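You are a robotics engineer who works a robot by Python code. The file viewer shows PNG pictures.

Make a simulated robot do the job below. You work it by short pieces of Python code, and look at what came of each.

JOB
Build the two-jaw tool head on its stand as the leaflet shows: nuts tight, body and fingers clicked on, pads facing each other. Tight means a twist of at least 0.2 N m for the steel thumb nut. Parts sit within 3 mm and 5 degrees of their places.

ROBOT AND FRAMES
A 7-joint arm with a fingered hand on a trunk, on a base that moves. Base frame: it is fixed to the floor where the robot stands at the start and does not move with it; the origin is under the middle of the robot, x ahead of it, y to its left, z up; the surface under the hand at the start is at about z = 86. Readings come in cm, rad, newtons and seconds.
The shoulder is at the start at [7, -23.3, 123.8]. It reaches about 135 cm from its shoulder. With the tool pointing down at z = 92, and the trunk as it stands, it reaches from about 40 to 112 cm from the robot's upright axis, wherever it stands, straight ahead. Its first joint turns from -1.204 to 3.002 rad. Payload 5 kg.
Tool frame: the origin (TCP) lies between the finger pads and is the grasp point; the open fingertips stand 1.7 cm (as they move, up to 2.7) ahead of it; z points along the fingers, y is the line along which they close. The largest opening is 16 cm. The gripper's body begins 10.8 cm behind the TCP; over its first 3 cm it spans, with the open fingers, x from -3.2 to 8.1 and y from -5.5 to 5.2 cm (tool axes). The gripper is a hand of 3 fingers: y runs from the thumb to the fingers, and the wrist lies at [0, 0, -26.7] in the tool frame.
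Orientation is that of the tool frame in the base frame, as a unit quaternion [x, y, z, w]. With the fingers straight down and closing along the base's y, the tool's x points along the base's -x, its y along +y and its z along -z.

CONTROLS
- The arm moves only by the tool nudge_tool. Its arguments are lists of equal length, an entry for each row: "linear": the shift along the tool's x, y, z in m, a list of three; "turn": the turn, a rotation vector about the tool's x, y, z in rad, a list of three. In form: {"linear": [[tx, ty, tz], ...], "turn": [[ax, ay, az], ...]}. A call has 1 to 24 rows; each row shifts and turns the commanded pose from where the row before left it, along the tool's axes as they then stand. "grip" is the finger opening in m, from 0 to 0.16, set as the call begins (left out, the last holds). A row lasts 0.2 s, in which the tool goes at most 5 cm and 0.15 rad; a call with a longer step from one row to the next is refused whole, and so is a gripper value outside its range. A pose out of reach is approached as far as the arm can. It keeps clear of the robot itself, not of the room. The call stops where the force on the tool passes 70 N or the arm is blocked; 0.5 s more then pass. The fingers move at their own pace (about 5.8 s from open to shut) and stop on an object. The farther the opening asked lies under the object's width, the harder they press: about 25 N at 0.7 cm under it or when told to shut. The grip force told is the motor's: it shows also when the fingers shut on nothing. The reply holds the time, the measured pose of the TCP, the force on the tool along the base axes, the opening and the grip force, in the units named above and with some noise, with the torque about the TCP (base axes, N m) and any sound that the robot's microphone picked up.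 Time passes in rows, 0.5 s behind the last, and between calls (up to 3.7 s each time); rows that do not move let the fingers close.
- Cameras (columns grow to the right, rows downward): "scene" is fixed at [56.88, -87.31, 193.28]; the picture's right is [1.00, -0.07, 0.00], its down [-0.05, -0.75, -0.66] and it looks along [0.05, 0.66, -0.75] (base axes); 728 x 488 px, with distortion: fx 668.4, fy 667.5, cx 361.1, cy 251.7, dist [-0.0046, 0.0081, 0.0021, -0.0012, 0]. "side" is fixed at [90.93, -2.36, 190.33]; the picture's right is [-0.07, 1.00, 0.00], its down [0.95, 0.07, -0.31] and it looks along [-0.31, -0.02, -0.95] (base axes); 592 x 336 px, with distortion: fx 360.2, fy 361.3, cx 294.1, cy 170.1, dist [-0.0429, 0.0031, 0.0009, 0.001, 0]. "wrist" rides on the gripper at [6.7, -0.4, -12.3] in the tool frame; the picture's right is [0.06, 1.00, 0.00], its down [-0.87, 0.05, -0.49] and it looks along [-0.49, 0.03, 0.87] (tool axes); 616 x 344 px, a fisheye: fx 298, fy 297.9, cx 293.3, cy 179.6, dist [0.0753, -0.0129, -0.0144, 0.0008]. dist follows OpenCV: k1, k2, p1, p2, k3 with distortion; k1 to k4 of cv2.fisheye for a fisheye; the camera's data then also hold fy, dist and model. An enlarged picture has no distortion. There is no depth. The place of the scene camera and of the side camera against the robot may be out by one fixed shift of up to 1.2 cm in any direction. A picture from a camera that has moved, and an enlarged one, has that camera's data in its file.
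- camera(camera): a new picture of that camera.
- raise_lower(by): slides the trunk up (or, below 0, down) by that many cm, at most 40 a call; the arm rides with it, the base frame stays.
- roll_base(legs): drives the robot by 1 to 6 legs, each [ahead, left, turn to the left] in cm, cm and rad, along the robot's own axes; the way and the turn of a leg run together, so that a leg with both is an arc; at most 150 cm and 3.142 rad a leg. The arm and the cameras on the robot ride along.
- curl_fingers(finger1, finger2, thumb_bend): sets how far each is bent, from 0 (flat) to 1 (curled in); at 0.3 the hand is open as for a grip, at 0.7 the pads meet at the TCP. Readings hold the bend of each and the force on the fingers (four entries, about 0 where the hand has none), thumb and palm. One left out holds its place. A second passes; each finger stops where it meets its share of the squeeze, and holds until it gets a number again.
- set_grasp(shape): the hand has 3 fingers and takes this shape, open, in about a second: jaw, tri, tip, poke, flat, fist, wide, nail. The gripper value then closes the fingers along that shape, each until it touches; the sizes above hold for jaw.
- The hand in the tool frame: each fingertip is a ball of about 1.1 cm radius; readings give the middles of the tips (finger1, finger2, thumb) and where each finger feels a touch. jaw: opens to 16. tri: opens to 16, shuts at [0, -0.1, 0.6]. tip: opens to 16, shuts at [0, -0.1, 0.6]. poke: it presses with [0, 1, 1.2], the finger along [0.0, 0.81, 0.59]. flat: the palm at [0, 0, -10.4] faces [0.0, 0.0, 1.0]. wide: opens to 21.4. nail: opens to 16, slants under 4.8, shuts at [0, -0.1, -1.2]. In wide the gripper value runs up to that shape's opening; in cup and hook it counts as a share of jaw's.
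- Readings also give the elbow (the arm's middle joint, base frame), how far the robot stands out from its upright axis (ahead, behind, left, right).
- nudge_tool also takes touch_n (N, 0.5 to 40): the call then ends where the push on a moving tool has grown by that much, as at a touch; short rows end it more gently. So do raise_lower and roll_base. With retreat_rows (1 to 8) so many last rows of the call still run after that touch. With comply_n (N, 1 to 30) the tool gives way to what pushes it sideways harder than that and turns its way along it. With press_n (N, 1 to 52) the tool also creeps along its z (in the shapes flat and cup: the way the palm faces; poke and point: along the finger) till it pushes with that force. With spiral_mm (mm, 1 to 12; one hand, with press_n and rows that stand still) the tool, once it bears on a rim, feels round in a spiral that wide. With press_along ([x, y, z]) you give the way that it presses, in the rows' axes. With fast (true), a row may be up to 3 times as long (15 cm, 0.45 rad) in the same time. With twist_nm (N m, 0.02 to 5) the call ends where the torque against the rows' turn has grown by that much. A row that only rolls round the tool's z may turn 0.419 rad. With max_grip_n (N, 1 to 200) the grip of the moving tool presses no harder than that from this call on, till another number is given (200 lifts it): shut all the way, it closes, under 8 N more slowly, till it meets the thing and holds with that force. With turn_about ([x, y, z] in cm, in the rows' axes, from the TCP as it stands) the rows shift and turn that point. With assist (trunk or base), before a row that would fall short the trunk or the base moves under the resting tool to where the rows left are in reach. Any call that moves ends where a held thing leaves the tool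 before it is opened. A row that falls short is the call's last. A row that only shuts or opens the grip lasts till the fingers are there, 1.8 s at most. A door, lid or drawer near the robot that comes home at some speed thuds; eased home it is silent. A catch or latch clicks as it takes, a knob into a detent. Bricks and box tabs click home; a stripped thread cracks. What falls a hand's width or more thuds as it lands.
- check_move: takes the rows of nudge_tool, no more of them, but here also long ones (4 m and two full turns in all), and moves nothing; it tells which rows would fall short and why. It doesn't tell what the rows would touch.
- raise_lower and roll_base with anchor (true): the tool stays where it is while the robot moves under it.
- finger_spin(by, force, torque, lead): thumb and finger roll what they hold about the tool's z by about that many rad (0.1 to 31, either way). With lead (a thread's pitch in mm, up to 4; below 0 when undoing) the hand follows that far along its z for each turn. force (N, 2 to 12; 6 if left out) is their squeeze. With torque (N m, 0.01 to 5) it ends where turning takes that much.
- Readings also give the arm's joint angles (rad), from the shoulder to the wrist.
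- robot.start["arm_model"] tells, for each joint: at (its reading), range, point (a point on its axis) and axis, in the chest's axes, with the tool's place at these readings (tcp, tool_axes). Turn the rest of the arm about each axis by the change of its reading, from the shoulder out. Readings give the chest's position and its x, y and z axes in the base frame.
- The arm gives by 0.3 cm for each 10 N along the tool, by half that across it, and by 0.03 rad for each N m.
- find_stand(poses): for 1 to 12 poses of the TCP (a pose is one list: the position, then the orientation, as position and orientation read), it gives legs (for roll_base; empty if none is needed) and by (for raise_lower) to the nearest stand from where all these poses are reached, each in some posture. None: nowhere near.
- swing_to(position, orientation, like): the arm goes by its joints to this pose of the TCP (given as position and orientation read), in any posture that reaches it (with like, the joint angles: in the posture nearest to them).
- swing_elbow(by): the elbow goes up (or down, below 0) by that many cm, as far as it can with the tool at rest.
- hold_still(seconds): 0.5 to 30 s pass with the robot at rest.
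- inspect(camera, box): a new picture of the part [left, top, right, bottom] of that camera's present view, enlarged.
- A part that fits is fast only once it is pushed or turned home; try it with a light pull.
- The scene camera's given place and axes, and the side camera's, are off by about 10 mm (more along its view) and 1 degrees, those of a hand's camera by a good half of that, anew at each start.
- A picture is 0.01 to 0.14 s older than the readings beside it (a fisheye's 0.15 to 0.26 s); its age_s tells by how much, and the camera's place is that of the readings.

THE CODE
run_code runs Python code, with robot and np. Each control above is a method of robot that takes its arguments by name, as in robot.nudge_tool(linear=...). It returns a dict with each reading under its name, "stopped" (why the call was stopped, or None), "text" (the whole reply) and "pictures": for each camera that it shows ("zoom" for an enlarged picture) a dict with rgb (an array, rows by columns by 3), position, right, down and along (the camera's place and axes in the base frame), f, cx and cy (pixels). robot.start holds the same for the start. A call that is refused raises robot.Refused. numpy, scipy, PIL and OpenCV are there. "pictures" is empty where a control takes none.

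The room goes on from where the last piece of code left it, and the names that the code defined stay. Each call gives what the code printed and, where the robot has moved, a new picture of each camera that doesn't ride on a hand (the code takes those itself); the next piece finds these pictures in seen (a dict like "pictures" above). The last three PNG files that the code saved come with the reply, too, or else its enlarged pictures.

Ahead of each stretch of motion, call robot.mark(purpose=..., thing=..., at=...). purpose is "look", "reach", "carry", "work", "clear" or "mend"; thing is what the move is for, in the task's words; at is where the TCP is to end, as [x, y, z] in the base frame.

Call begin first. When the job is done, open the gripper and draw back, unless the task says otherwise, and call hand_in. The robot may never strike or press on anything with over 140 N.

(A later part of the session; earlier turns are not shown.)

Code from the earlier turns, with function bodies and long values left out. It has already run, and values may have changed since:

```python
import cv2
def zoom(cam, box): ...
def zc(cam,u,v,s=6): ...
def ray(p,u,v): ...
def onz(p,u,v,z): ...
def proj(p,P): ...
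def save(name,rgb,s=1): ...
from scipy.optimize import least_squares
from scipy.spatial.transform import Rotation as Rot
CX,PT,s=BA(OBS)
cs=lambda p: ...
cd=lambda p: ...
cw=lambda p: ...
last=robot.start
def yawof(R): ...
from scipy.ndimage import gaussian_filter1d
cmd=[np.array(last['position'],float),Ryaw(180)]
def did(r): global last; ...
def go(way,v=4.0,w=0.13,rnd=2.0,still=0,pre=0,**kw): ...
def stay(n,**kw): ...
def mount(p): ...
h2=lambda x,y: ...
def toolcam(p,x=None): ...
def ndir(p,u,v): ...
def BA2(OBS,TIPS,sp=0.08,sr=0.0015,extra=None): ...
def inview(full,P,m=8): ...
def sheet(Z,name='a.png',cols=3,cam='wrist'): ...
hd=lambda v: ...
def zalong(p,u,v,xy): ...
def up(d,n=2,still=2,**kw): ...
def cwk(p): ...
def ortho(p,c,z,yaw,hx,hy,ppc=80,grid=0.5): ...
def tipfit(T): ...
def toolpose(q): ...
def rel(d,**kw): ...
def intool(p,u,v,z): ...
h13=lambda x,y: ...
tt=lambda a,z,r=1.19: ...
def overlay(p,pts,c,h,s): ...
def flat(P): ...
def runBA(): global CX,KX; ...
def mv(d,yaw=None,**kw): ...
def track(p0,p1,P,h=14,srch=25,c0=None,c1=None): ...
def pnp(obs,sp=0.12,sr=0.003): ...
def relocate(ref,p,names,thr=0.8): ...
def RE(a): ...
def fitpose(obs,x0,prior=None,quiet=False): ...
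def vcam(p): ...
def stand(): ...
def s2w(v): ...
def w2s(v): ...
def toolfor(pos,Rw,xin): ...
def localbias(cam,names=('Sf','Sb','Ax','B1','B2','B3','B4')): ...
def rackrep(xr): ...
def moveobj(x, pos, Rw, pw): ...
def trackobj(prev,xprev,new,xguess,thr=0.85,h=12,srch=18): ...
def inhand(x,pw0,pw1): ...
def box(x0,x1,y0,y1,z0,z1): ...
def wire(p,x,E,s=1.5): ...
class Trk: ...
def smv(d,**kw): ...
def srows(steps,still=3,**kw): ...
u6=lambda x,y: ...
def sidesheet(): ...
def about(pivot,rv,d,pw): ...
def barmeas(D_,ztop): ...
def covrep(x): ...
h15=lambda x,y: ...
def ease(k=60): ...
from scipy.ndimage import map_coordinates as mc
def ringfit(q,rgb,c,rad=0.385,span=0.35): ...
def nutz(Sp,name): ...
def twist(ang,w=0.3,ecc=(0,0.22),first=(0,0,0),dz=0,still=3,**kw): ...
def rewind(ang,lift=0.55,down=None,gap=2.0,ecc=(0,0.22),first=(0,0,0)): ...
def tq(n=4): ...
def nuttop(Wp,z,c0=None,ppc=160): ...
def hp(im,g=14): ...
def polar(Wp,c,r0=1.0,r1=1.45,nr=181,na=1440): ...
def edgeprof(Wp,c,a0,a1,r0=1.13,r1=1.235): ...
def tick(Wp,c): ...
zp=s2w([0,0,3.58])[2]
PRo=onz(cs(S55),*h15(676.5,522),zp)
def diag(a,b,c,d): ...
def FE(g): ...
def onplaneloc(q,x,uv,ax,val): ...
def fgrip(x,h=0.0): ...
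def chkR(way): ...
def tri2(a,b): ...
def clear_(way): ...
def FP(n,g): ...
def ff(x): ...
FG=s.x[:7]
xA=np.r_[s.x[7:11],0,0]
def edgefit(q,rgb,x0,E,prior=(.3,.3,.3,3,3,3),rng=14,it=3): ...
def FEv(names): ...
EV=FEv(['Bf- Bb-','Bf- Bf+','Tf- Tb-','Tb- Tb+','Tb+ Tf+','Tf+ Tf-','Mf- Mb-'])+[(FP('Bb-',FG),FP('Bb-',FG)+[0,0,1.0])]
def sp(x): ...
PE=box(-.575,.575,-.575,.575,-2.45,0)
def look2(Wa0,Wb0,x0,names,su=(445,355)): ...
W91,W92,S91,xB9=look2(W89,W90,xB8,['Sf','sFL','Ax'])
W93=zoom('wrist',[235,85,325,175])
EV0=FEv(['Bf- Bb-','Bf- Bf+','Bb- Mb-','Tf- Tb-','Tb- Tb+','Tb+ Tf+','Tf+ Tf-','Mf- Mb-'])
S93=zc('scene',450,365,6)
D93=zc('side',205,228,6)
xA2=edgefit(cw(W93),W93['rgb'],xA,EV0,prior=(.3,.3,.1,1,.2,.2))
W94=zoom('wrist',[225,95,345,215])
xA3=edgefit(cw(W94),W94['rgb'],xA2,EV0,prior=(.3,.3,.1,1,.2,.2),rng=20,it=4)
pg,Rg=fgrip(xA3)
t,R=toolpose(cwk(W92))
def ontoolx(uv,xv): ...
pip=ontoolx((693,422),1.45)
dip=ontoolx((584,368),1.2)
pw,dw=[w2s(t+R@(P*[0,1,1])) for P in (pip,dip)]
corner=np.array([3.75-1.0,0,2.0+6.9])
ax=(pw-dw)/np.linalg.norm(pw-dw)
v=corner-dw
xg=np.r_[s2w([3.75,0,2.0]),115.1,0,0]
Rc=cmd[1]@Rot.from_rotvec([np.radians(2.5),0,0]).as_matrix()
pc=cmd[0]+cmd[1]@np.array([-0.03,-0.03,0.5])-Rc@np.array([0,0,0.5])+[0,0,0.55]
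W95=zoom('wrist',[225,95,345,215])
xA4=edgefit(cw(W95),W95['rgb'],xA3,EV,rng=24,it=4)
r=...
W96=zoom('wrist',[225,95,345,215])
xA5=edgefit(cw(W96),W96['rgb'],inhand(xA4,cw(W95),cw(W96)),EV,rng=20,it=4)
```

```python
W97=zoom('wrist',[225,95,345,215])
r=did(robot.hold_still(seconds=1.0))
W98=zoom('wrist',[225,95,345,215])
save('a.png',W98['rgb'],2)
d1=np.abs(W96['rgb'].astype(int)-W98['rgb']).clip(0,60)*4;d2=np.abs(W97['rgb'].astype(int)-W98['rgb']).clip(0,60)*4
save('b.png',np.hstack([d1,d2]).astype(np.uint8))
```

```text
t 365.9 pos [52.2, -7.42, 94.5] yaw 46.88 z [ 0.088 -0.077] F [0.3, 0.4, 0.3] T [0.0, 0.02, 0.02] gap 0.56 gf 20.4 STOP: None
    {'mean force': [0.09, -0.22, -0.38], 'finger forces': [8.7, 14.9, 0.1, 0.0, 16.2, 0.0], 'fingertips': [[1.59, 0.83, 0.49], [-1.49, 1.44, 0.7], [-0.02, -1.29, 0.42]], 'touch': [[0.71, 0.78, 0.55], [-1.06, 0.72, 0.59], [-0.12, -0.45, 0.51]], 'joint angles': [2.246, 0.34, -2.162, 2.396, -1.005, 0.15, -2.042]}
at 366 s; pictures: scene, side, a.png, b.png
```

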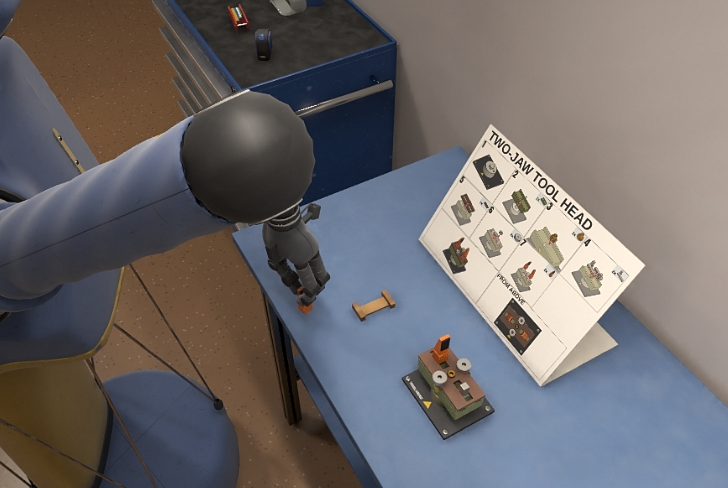

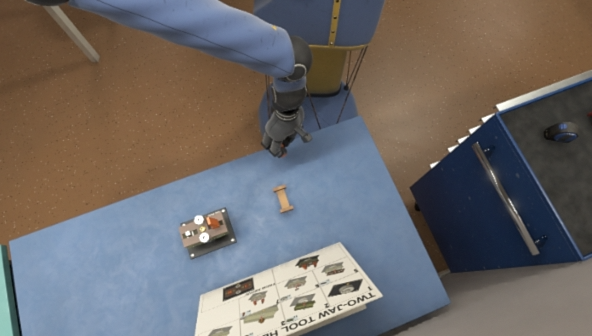

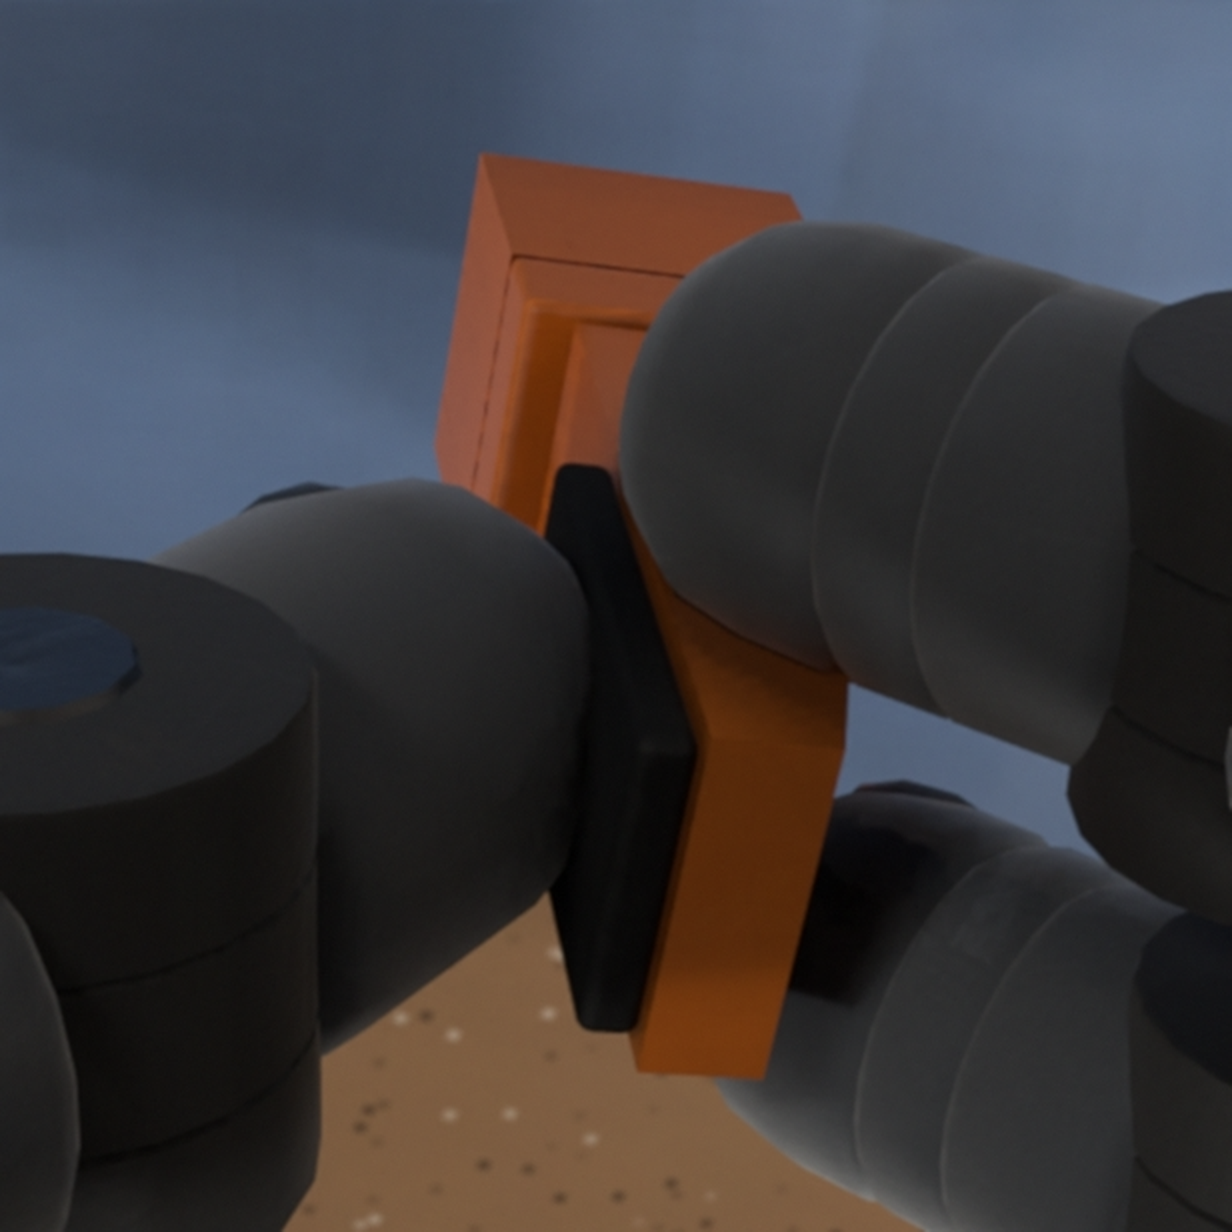

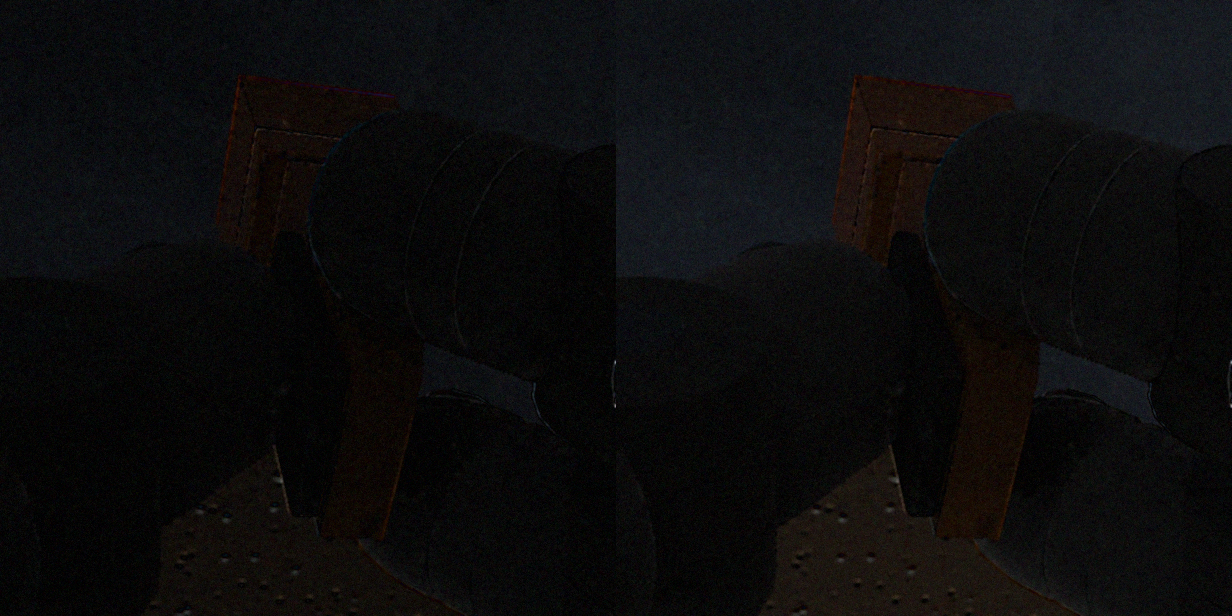

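```python
ob=[(cw(W98),FP(n,FG),h2(*uv)) for n,uv in {'Bf-':(481,153),'Bb-':(790,195),'Bf+':(435,445),'Lf-':(578,321),'Tf-':(706,736),'Tb-':(844,749),'Tb+':(764,1080),'Tf+':(638,1071)}.items()]
xA5=fitpose(ob,xA5);print(xA5)
xA5=edgefit(cw(W98),W98['rgb'],xA5,EV,rng=3,it=2)
Sx=zc('scene',305,295,6);save('b.png',wire(cs(Sx),xA5,FE(FG),2)[200:900,400:1100])
PRn=onz(cs(S93),*h15(*diag((684,516),(719,561),(673,586),(638,541))),zp);PT['PR3']=PT['PR']+PRn-PRo;print(w2s(PT['PR3']))
xp=np.r_[PT['PR3'],115.1,0,0];PTOP=box(-.575,.575,-.575,.575,0,0)[:4]
for q,p in ((cs(S93),S93),(cd(D93),D93)):
    x=edgefit(q,p['rgb'],xp,PTOP,prior=(.2,.2,.001,3,.01,.01),rng=3,it=2);print(w2s(x[:3]),x[3]-115.1)
pt,Rt=moveobj(xA5,PT['PR3']+[0,0,1.0],RE([115.1,0,0]),cw(W98));print(pt,yawof(Rt),Rt[:,2],stand()[1].T@Rt[:,2])
```

```text
res [0.4 0.6 0.6 1.9 1.4 0.5 0.6 0.9]
[ 52.506  -7.886  88.663 129.65   -2.956  -2.794]
edgefit n 58 med 0.09 [ 52.5    -7.871  88.675 129.578  -3.087  -2.779]
[ 3.781 -0.008  3.581]
edgefit n 12 med 0.35 [ 79.511 -30.981  95.226 115.25    0.      0.   ]
[ 3.766 -0.033  3.581] 0.14952958031388164
edgefit n 12 med 0.42 [ 79.537 -30.966  95.226 115.485  -0.     -0.   ]
[ 3.763 -0.004  3.581] 0.38530099873520385
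[ 79.282 -29.938 102.188] 32.33473410178957 [ 0.042 -0.166 -0.985] [ 0.168 -0.032 -0.985]
at 366 s; pictures: b.png
```

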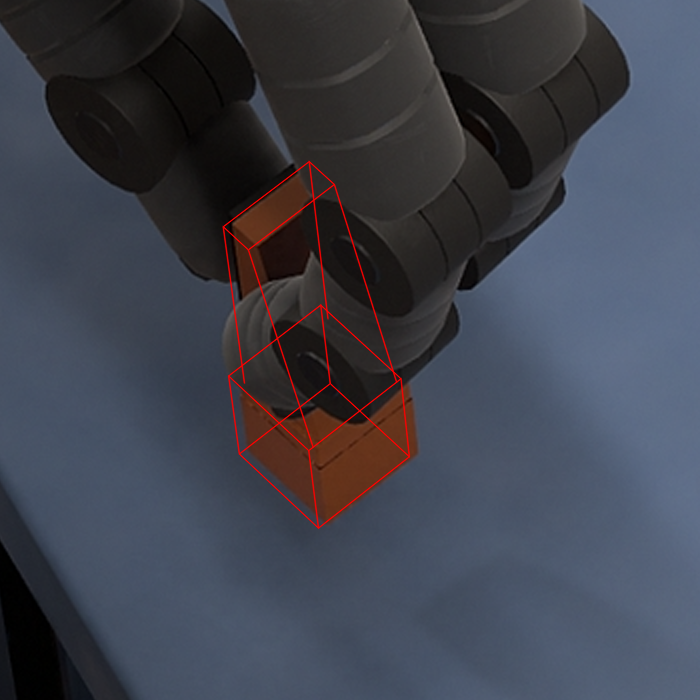

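```python
PT['PR3']=s2w([3.77,-0.015,3.58])
pt,Rt=moveobj(xA5,PT['PR3']+[0,0,0.9],RE([115.4,0,0]),cw(W98))
SR=stand()[1]
r=go([(cmd[0]+[3,-3,5],None),(pt+SR@np.array([-0.5,-7,1.6]),Rt),(pt,Rt)],v=3,rnd=2.5,still=3)
W99=zoom('wrist',[190,40,390,240]);W100=zoom('wrist',[225,95,345,215])
xA6=edgefit(cw(W100),W100['rgb'],inhand(xA5,cw(W98),cw(W100)),EV,rng=6)
save('a.png',W99['rgb'],2)
S99=zc('scene',455,365,6);D99=zc('side',200,228,6);save('b.png',wire(cs(S99),xA6,FE(FG),1.5));save('c.png',D99['rgb'],1.5)
```

```text
t 369.9 pos [79.42, -30.05, 102.07] yaw 32.63 z [ 0.047 -0.165] F [0.6, -0.5, -0.5] T [0.02, 0.0, 0.03] gap 0.53 gf 20.1 STOP: None
    {'mean force': [0.25, 0.26, -0.18], 'finger forces': [7.8, 16.2, 0.0, 0.1, 16.5, 0.0], 'fingertips': [[1.57, 0.94, 0.65], [-1.49, 1.44, 0.7], [-0.02, -1.29, 0.42]], 'touch': [[0.67, 0.82, 0.54], [-1.11, 0.83, 0.59], [-0.2, -0.42, 0.48]], 'joint angles': [2.262, 0.55, -2.351, 1.782, -1.225, 0.363, -2.651], "joints allow a turn about the tool's z of": [5.585, -0.349]}
edgefit n 55 med 0.2 [ 79.765 -30.812  96.292 114.463  -0.293   1.259]
at 370 s; pictures: scene, side, a.png, b.png, c.png
```

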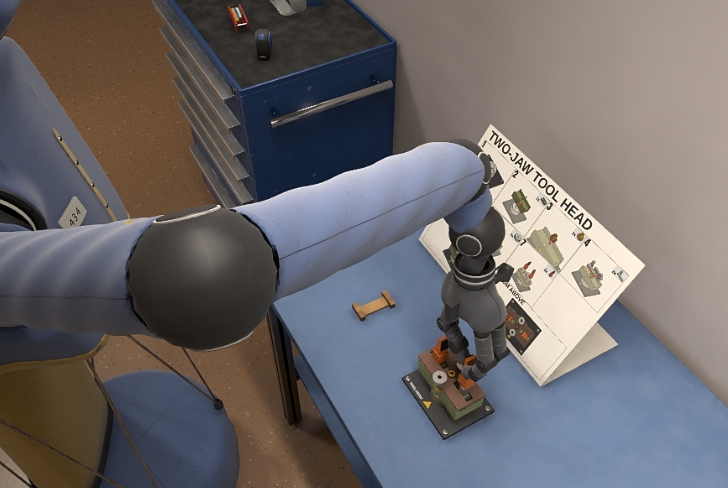

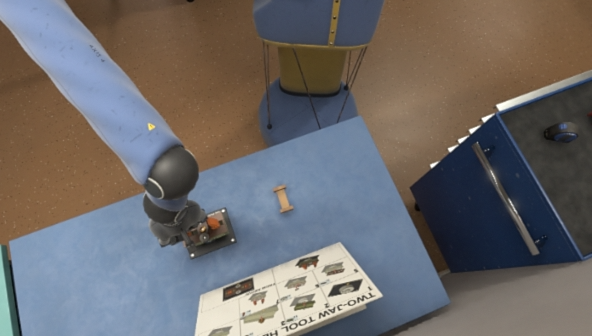

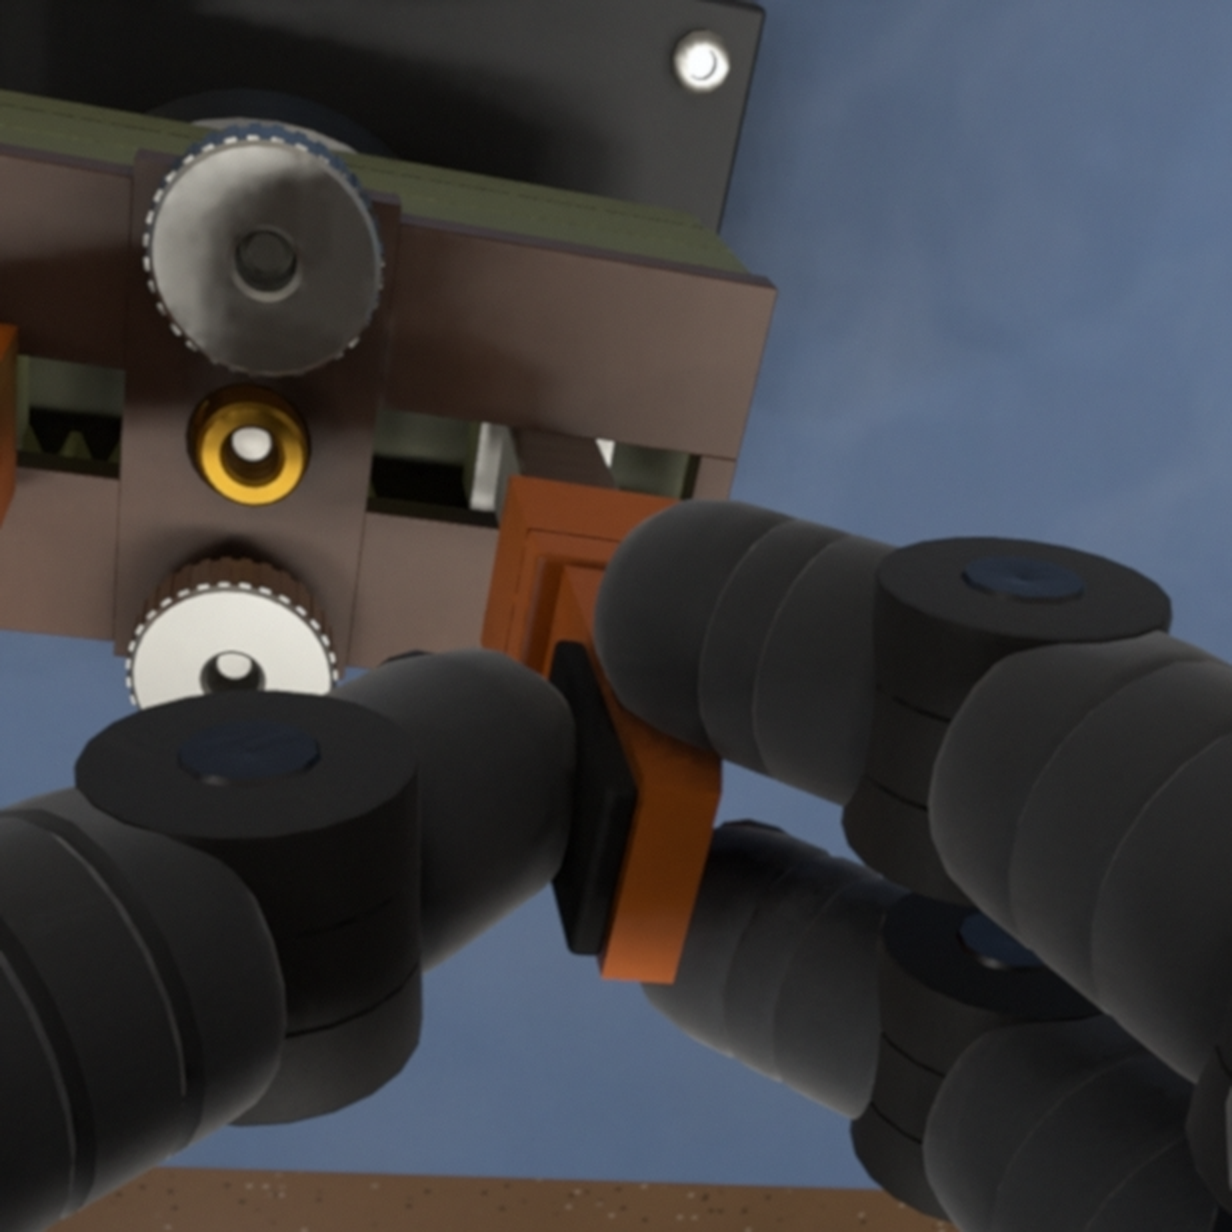

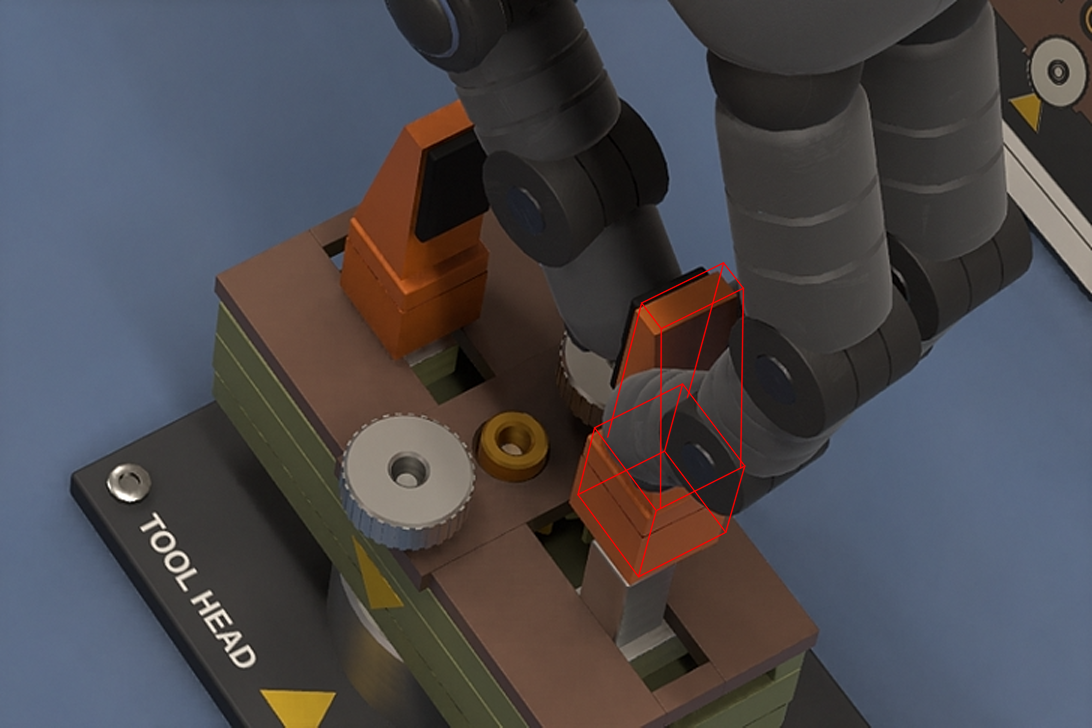

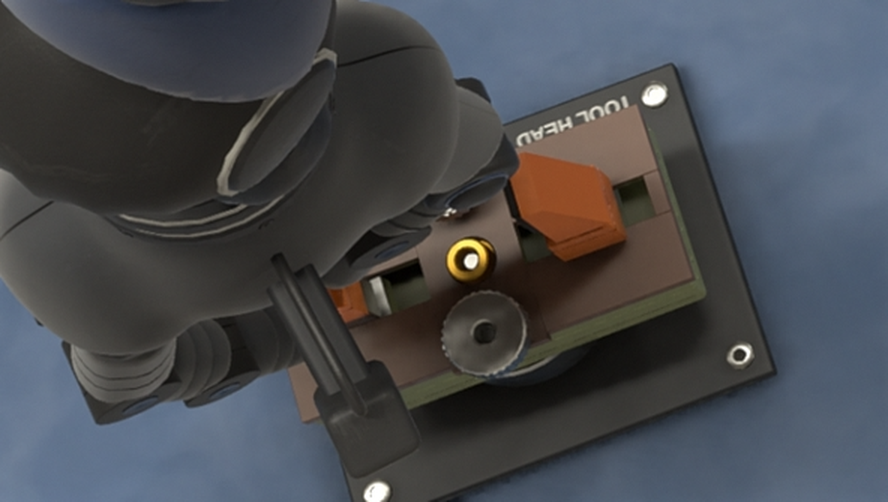

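```python
pnp([(W99,PT['Sf'],np.array(h2(234,663.5))),(W99,PT['sBR'],np.array(h2(702,62))),(W99,PT['Ax'],np.array(h2(252,442))),(W99,s2w([0,2.55,2.96]),np.array(h2(266,263)))])
def edgeobs(q,rgb,x,E,rg):
    g=cv2.GaussianBlur(rgb.astype(np.float32),(0,0),1.0);obs=[];R=RE(x[3:])
    for a,b in E:
        a,b=np.array(a,float),np.array(b,float);ua,ub=proj(q,x[:3]+np.array([a,b])@R.T);L=np.linalg.norm(ub-ua)
        if L<8: continue
        tn=(ub-ua)/L;nn=np.array([-tn[1],tn[0]])
        for f in np.linspace(.15,.85,max(4,int(L/12))):
            m=a+(b-a)*f;u=proj(q,x[:3]+R@m)[0];o=np.arange(-rg,rg+.01,.1)
            U=u+o[:,None,None]*nn+np.arange(-3,4)[None,:,None]*tn
            v=np.stack([mc(g[...,c],[U[...,1],U[...,0]],order=1).mean(1) for c in range(3)],1)
            d=np.linalg.norm(np.gradient(gaussian_filter1d(v,5,axis=0),axis=0),axis=1);j=np.argmax(d*np.exp(-.5*(o/rg/2)**2))
            if d[j]>0.15: obs.append((m,u+o[j]*nn,nn))
    return [np.array([o[i] for o in obs]) for i in range(3)]
def joint(V,x0,prior=(.3,.3,.3,3,3,3),rgs=(6,3,2.5)):
    x=np.array(x0,float)
    for rg in rgs:
        O=[(q,*edgeobs(q,q['rgb'],x,E,rg)) for q,E in V]
        s=least_squares(lambda y:np.concatenate([((proj(q,y[:3]+Mm@RE(y[3:]).T)-Uu)*Nn).sum(1)/0.7 for q,Mm,Uu,Nn in O]+[(y-x0)/np.array(prior)]),x,loss='soft_l1',f_scale=1.5,x_scale=[.1,.1,.1,1,1,1]);x=s.x
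    print('joint',[np.median(np.abs(((proj(q,x[:3]+Mm@RE(x[3:]).T)-Uu)*Nn).sum(1))).round(2) for q,Mm,Uu,Nn in O]);return x
def part(n1,n2,f): return (FP(n1,FG),FP(n1,FG)+(FP(n2,FG)-FP(n1,FG))*f)
EV2=FEv(['Bf- Bb-','Bf- Bf+','Tf- Tb-','Tb- Tb+','Tb+ Tf+','Bf- Mf-'])+[part('Mf-','Mb-',.35),part('Lf-','Lb-',.2),part('Lf-','Lf+',.4)]
ES2=FEv(['Bf+ Bb+','Bb+ Bb-','Bf+ Mf+','Bb+ Mb+','Tf+ Tb+','Tf- Tb-','Tb- Tb+'])+[part('Bb-','Mb-',.3)]
spR=lambda x: np.r_[w2s(x[:3]),x[3]-115.1,x[4:]]
xA6=joint([(cwk(W100),EV2)],inhand(xA6,cw(W100),cwk(W100)));print('wrist',spR(xA6))
xs=joint([(cs(S99),ES2)],xA6,prior=(.3,.3,.005,3,.3,.3));print('scene',spR(xs))
xj=joint([(cwk(W100),EV2),(cs(S99),ES2)],xA6);print('both',spR(xj))
xp=np.r_[PT['PR3'],115.4,0,0]
save('a.png',np.hstack([wire(cwk(W100),xp,PE,2)[:1150,300:900],wire(cwk(W100),xj,FE(FG),2)[:1150,300:900]]));save('b.png',wire(cs(S99),xj,FE(FG),4)[650:1800,1400:2100])
```

```text
pnp [ 0.019  0.042  0.123 -0.004 -0.001 -0.001] [0.5 0.9 0.4 1. ]
joint [np.float64(0.2)]
wrist [ 3.765  0.041  4.545 -0.767 -0.417  1.696]
joint [np.float64(0.13)]
scene [ 3.761  0.055  4.545 -0.918 -0.154  1.839]
joint [np.float64(0.19), np.float64(0.28)]
both [ 3.762  0.05   4.572 -0.801 -0.361  1.782]
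at 370 s; pictures: a.png, b.png
```

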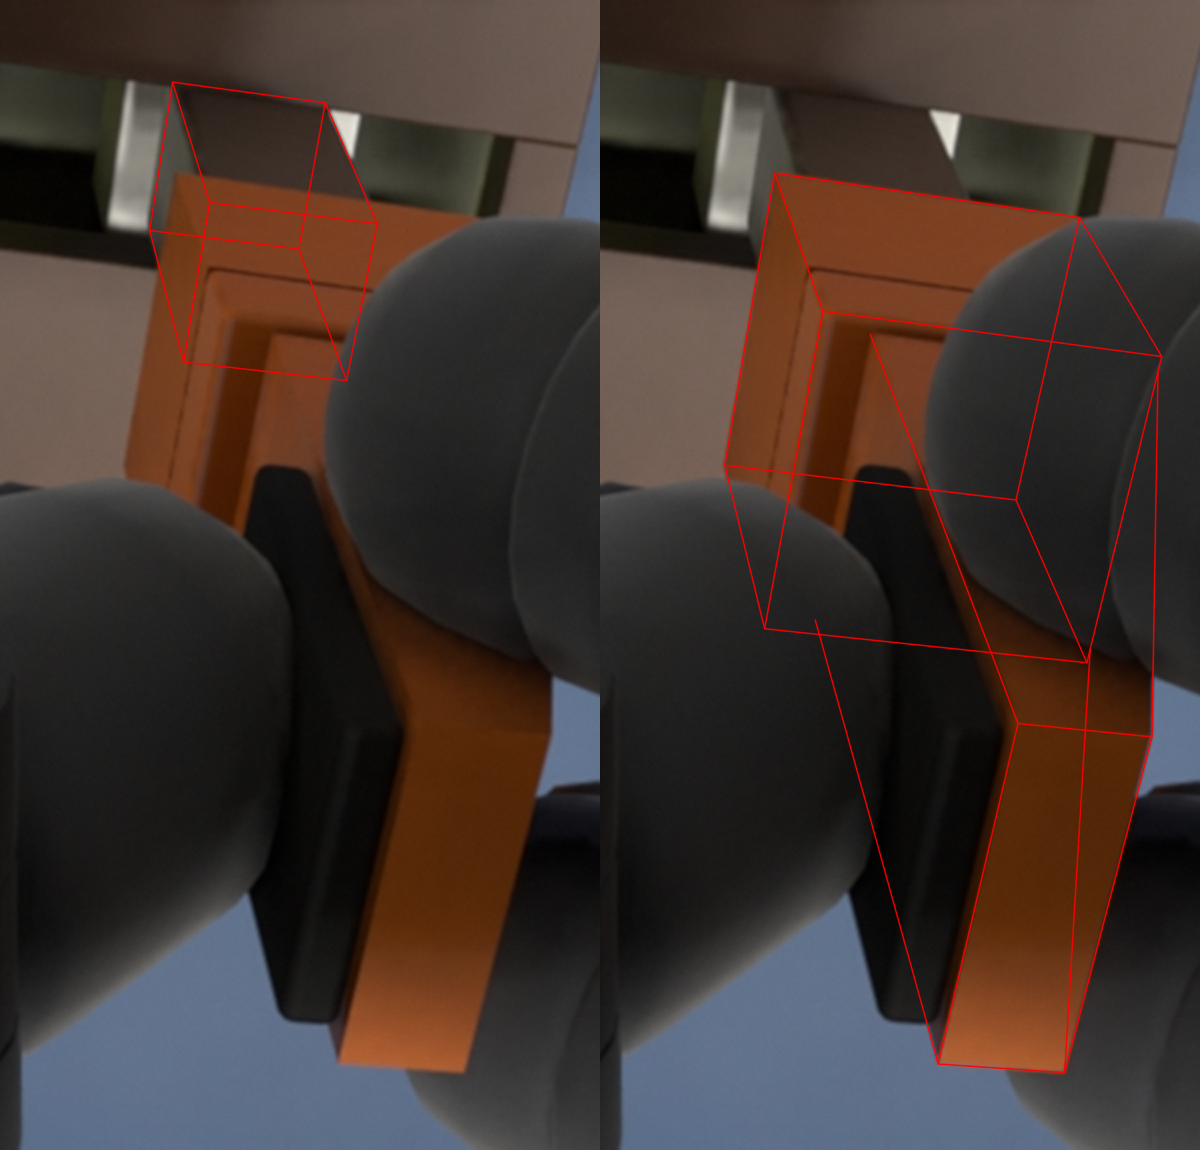

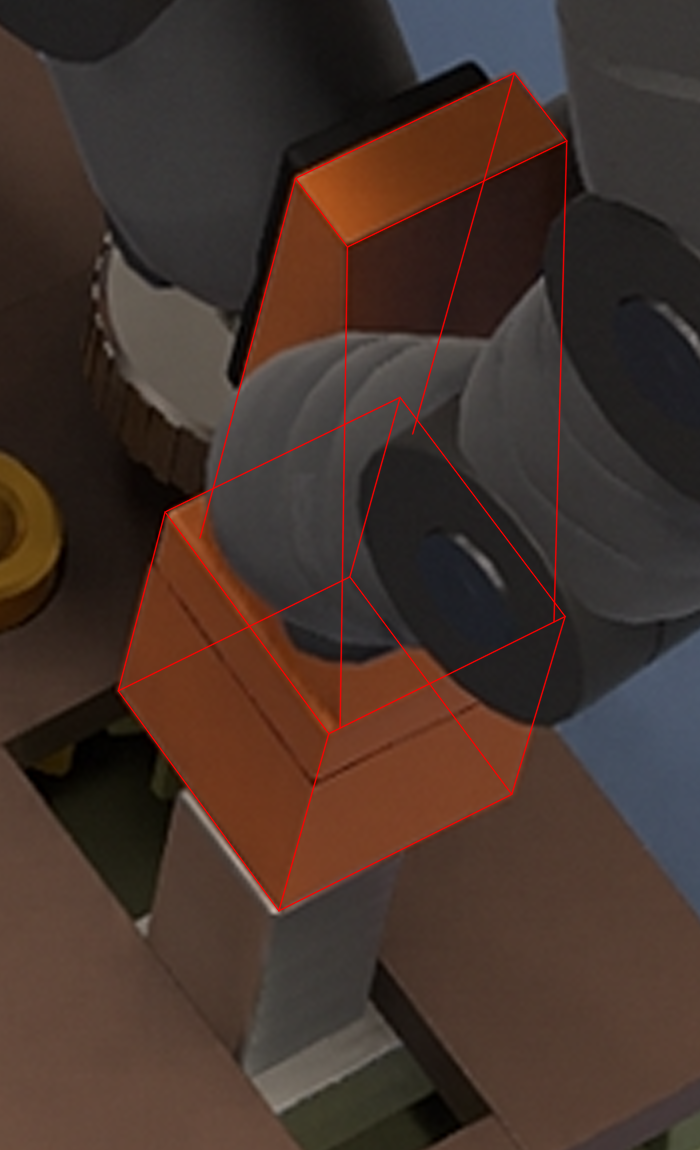

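```python
pt,Rt=moveobj(xj,PT['PR3']+[0,0,0.22],RE([115.5,0,-0.2]),cwk(W100))
r=go([(pt,Rt)],v=0.5,still=3)
def look3(Wa0,Wb0,x0):
    Wa=zoom('wrist',[190,40,390,240]);Wb=zoom('wrist',[225,95,345,215]);Sx=zc('scene',455,365,6)
    relocate(Wa0,Wa,['Sf','sBR','Ax'])
    x=joint([(cwk(Wb),EV2)],inhand(x0,cwk(Wb0),cwk(Wb)),rgs=(8,3,2.5));print('wrist',spR(x))
    x=joint([(cwk(Wb),EV2),(cs(Sx),ES2)],x);print('both',spR(x))
    save('a.png',wire(cwk(Wb),xp,PE,2)[:616,200:1000]);save('b.png',wire(cs(Sx),x,FE(FG),2)[100:900,350:1150])
    return Wa,Wb,Sx,x
W101,W102,S101,xA7=look3(W99,W100,xj)
```

```text
t 371.4 pos [79.21, -30.14, 101.32] yaw 33.54 z [ 0.083 -0.156] F [0.4, -0.3, 0.3] T [-0.01, 0.0, 0.01] gap 0.53 gf 19.8 STOP: None
    {'mean force': [-0.07, 0.11, -0.26], 'finger forces': [7.9, 16.4, 0.0, 0.1, 16.5, 0.0], 'fingertips': [[1.57, 0.94, 0.65], [-1.49, 1.44, 0.7], [-0.02, -1.29, 0.42]], 'touch': [[0.63, 0.75, 0.51], [-1.03, 0.81, 0.66], [-0.04, -0.44, 0.45]], 'joint angles': [2.262, 0.576, -2.349, 1.819, -1.201, 0.312, -2.641], "joints allow a turn about the tool's z of": [5.585, -0.349]}
Sf 0.89; sBR 0.99; Ax 0.85; pnp [ 0.059 -0.127  0.016  0.001 -0.    -0.001] [1.2 0.7 1.6]
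tool [ 79.265 -30.355 101.323] yaw 33.61 [ 0.081 -0.153 -0.985] read [79.21, -30.14, 101.32] cmd [ 79.001 -30.022 101.315]
joint [np.float64(0.24)]
wrist [ 3.811  0.     3.911  0.097 -0.171 -0.293]
joint [np.float64(0.48), np.float64(1.09)]
both [ 3.822 -0.03   3.82  -0.095 -0.339 -0.518]
at 371 s; pictures: scene, side, a.png, b.png
```

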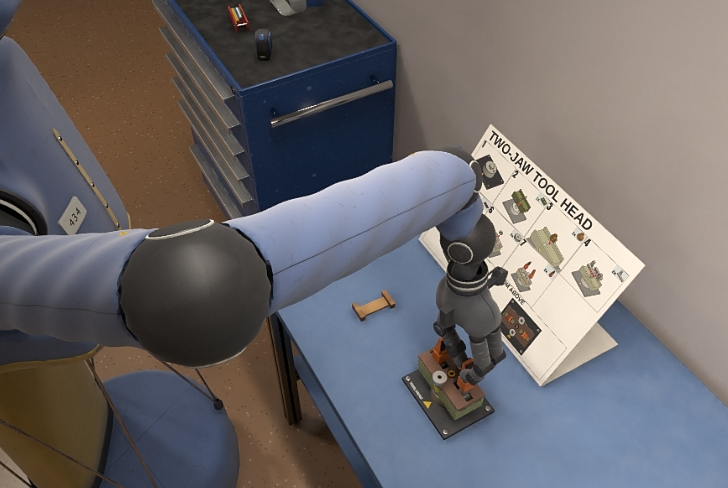

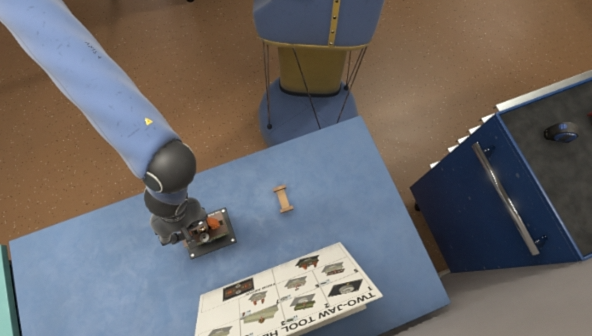

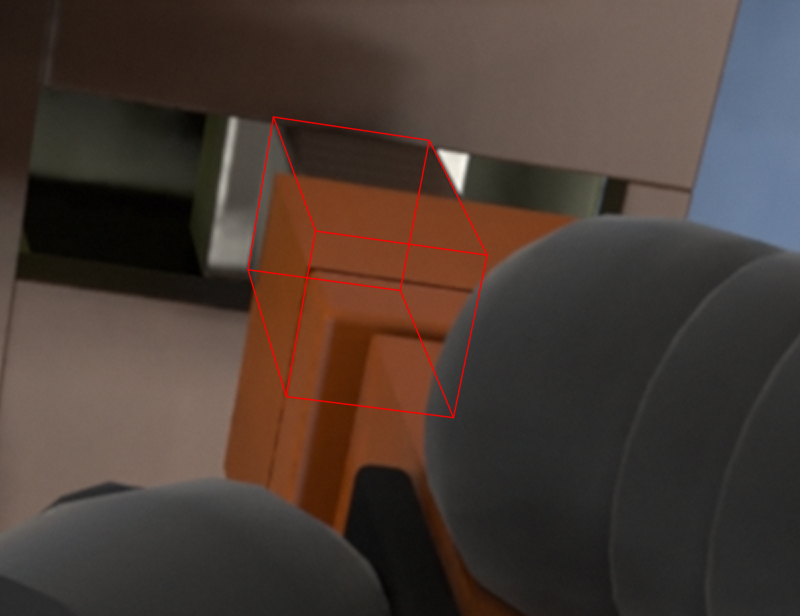

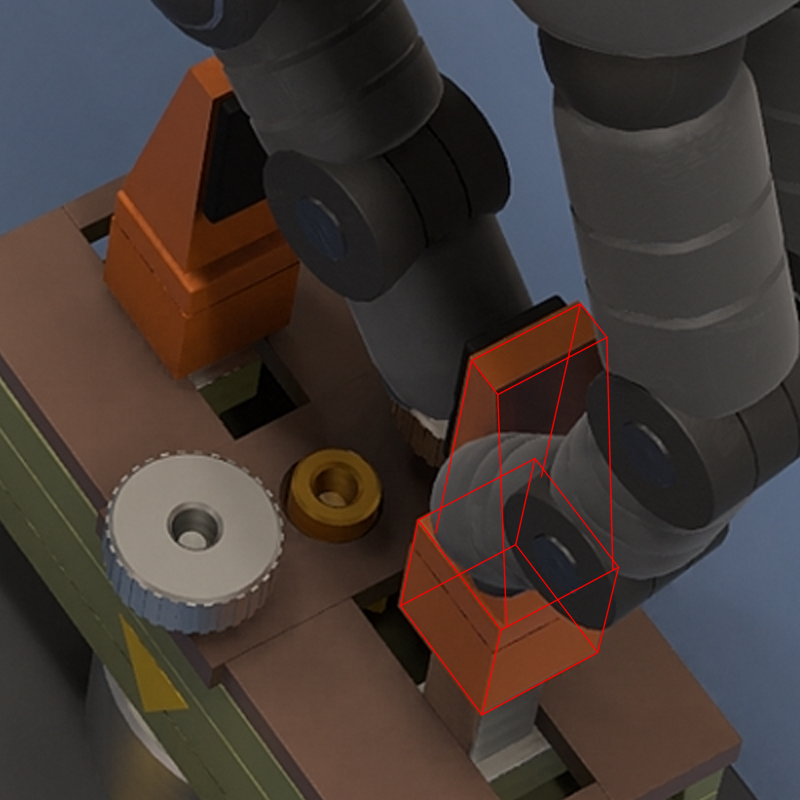

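```python
r=srows([[-0.05,0.01,-0.08]]+[[0,0,-0.1]]*4+[[0,0,-0.16]]*10,still=2,touch_n=4)
W103,W104,S103,xA8=look3(W101,W102,xA7)
```

```text
t 375.1 pos [79.13, -30.09, 99.5] yaw 33.54 z [ 0.083 -0.156] F [-0.4, -1.1, 1.1] T [0.01, -0.03, 0.02] gap 0.49 gf 19.8 STOP: stopped in row 16: the force on the tool changed by as much as was asked; the commanded pose now lies on the row's line, as far along as the tool got
    {'finger forces': [7.4, 17.8, 0.1, 0.1, 17.1, 0.0], 'fingertips': [[1.57, 0.94, 0.65], [-1.54, 1.37, 0.5], [0.02, -1.19, 0.39]], 'touch': [[0.74, 0.73, 0.59], [-1.09, 0.73, 0.62], [-0.13, -0.44, 0.61]], 'joint angles': [2.246, 0.571, -2.361, 1.826, -1.178, 0.297, -2.628], "joints allow a turn about the tool's z of": [5.585, -0.349], 'heard': 'snap', 'stopped in row 16': "the force on the tool changed by as much as was asked; the commanded pose now lies on the row's line, as far along as the tool got"}
Sf 0.57; sBR 0.99; Ax 0.75; pnp [ 0.028  0.016  0.005 -0.     0.     0.   ] [0.1]
tool [ 79.19  -30.201  99.403] yaw 33.55 [ 0.082 -0.156 -0.984] read [79.13, -30.09, 99.5] cmd [ 79.13 -30.09  99.5 ]
joint [np.float64(0.37)]
wrist [ 3.679 -0.036  1.982 -0.762  0.123 -0.077]
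joint [np.float64(0.59), np.float64(0.48)]
both [ 3.69  -0.056  1.917 -0.833  0.035 -0.242]
at 375 s; pictures: scene, side, a.png, b.png
```

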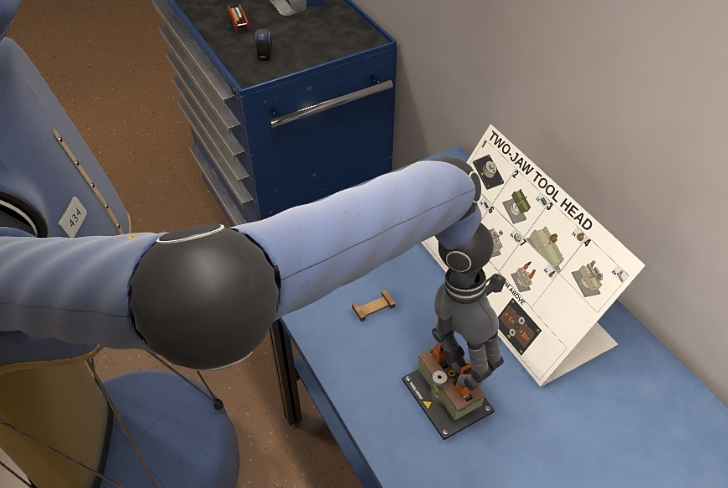

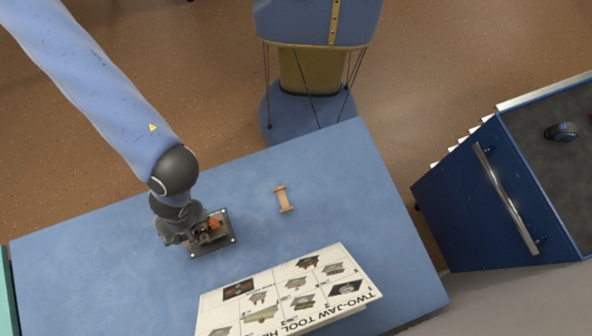

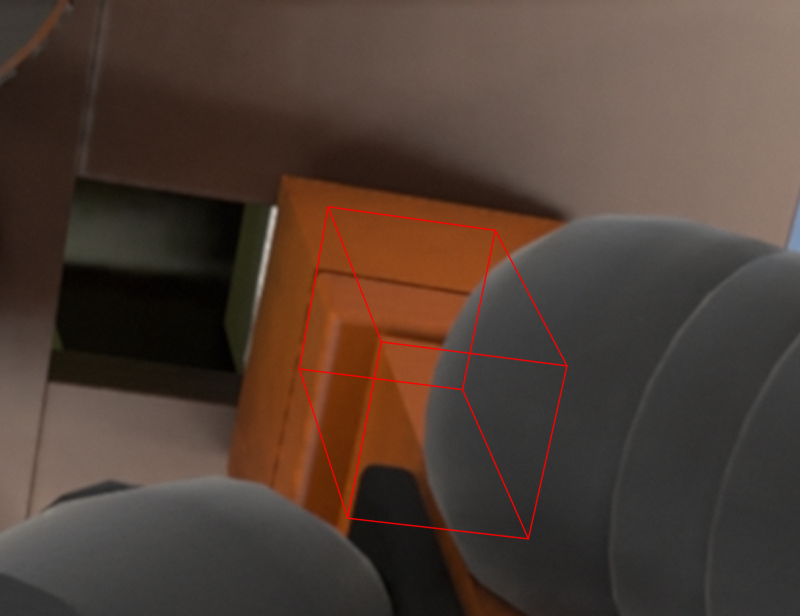

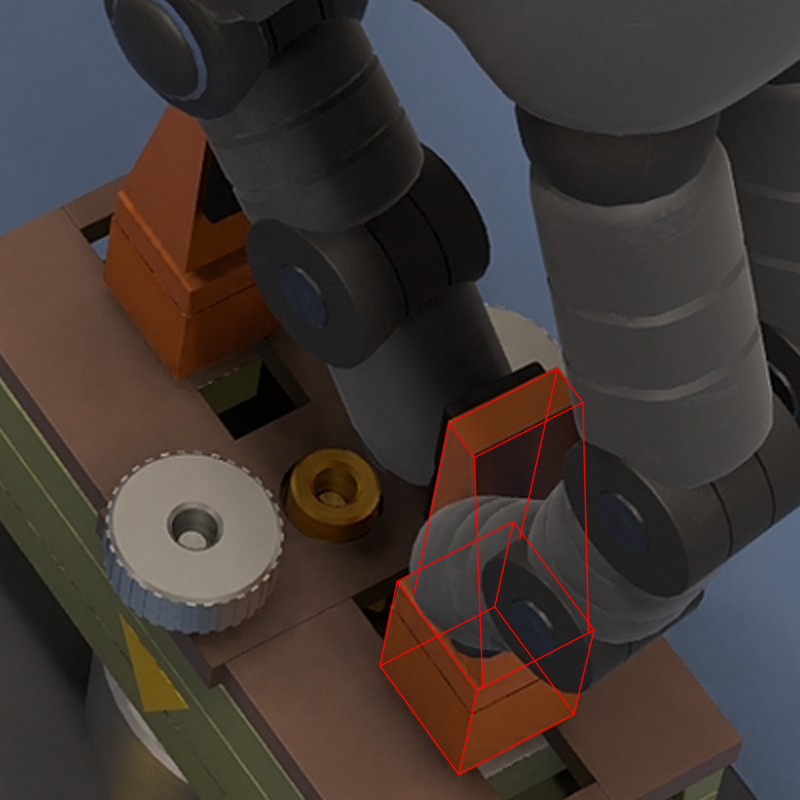

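```python
robot.mark(purpose='work',thing='near orange finger',at=last['position'])
r=srows([[0,0,-0.15],[0,0,-0.15]],still=2)
r=srows([[0,0,0.3],[0,0,0.3]],still=2)
Sx=zc('scene',455,365,6);x=joint([(cs(Sx),ES2)],xA8,prior=(.005,.005,.3,.5,.3,.3));print('pulled',spR(x))
save('b.png',Sx['rgb'],1.5)
```

```text
t 376.0 pos [79.19, -29.98, 99.42] yaw 33.54 z [ 0.083 -0.156] F [-0.8, -2.5, 5.7] T [-0.03, 0.02, 0.03] gap 0.49 gf 20.1 STOP: None
    {'mean force': [-0.07, -1.86, 4.91], 'finger forces': [7.5, 19.2, 0.1, 0.0, 17.6, 0.0], 'fingertips': [[1.57, 0.94, 0.65], [-1.54, 1.37, 0.5], [0.02, -1.19, 0.39]], 'touch': [[0.68, 0.81, 0.63], [-1.08, 0.77, 0.54], [-0.12, -0.42, 0.64]], 'joint angles': [2.244, 0.571, -2.361, 1.824, -1.178, 0.295, -2.628], "joints allow a turn about the tool's z of": [5.585, -0.349]}
t 376.9 pos [79.16, -30.05, 99.58] yaw 33.54 z [ 0.082 -0.154] F [1.2, -2.2, -4.0] T [0.05, 0.01, 0.02] gap 0.47 gf 19.8 STOP: None
    {'mean force': [0.37, -1.31, -4.43], 'finger forces': [7.5, 16.9, 0.0, 0.0, 15.6, 0.0], 'fingertips': [[1.57, 0.94, 0.65], [-1.52, 1.38, 0.68], [0.02, -1.19, 0.39]], 'touch': [[0.68, 0.81, 0.61], [-1.07, 0.73, 0.68], [-0.08, -0.45, 0.63]], 'joint angles': [2.246, 0.572, -2.36, 1.826, -1.18, 0.297, -2.628], "joints allow a turn about the tool's z of": [5.585, -0.349]}
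joint [np.float64(0.21)]
pulled [ 3.693 -0.053  1.881 -0.912  0.533  0.018]
at 377 s; pictures: scene, side, b.png
```

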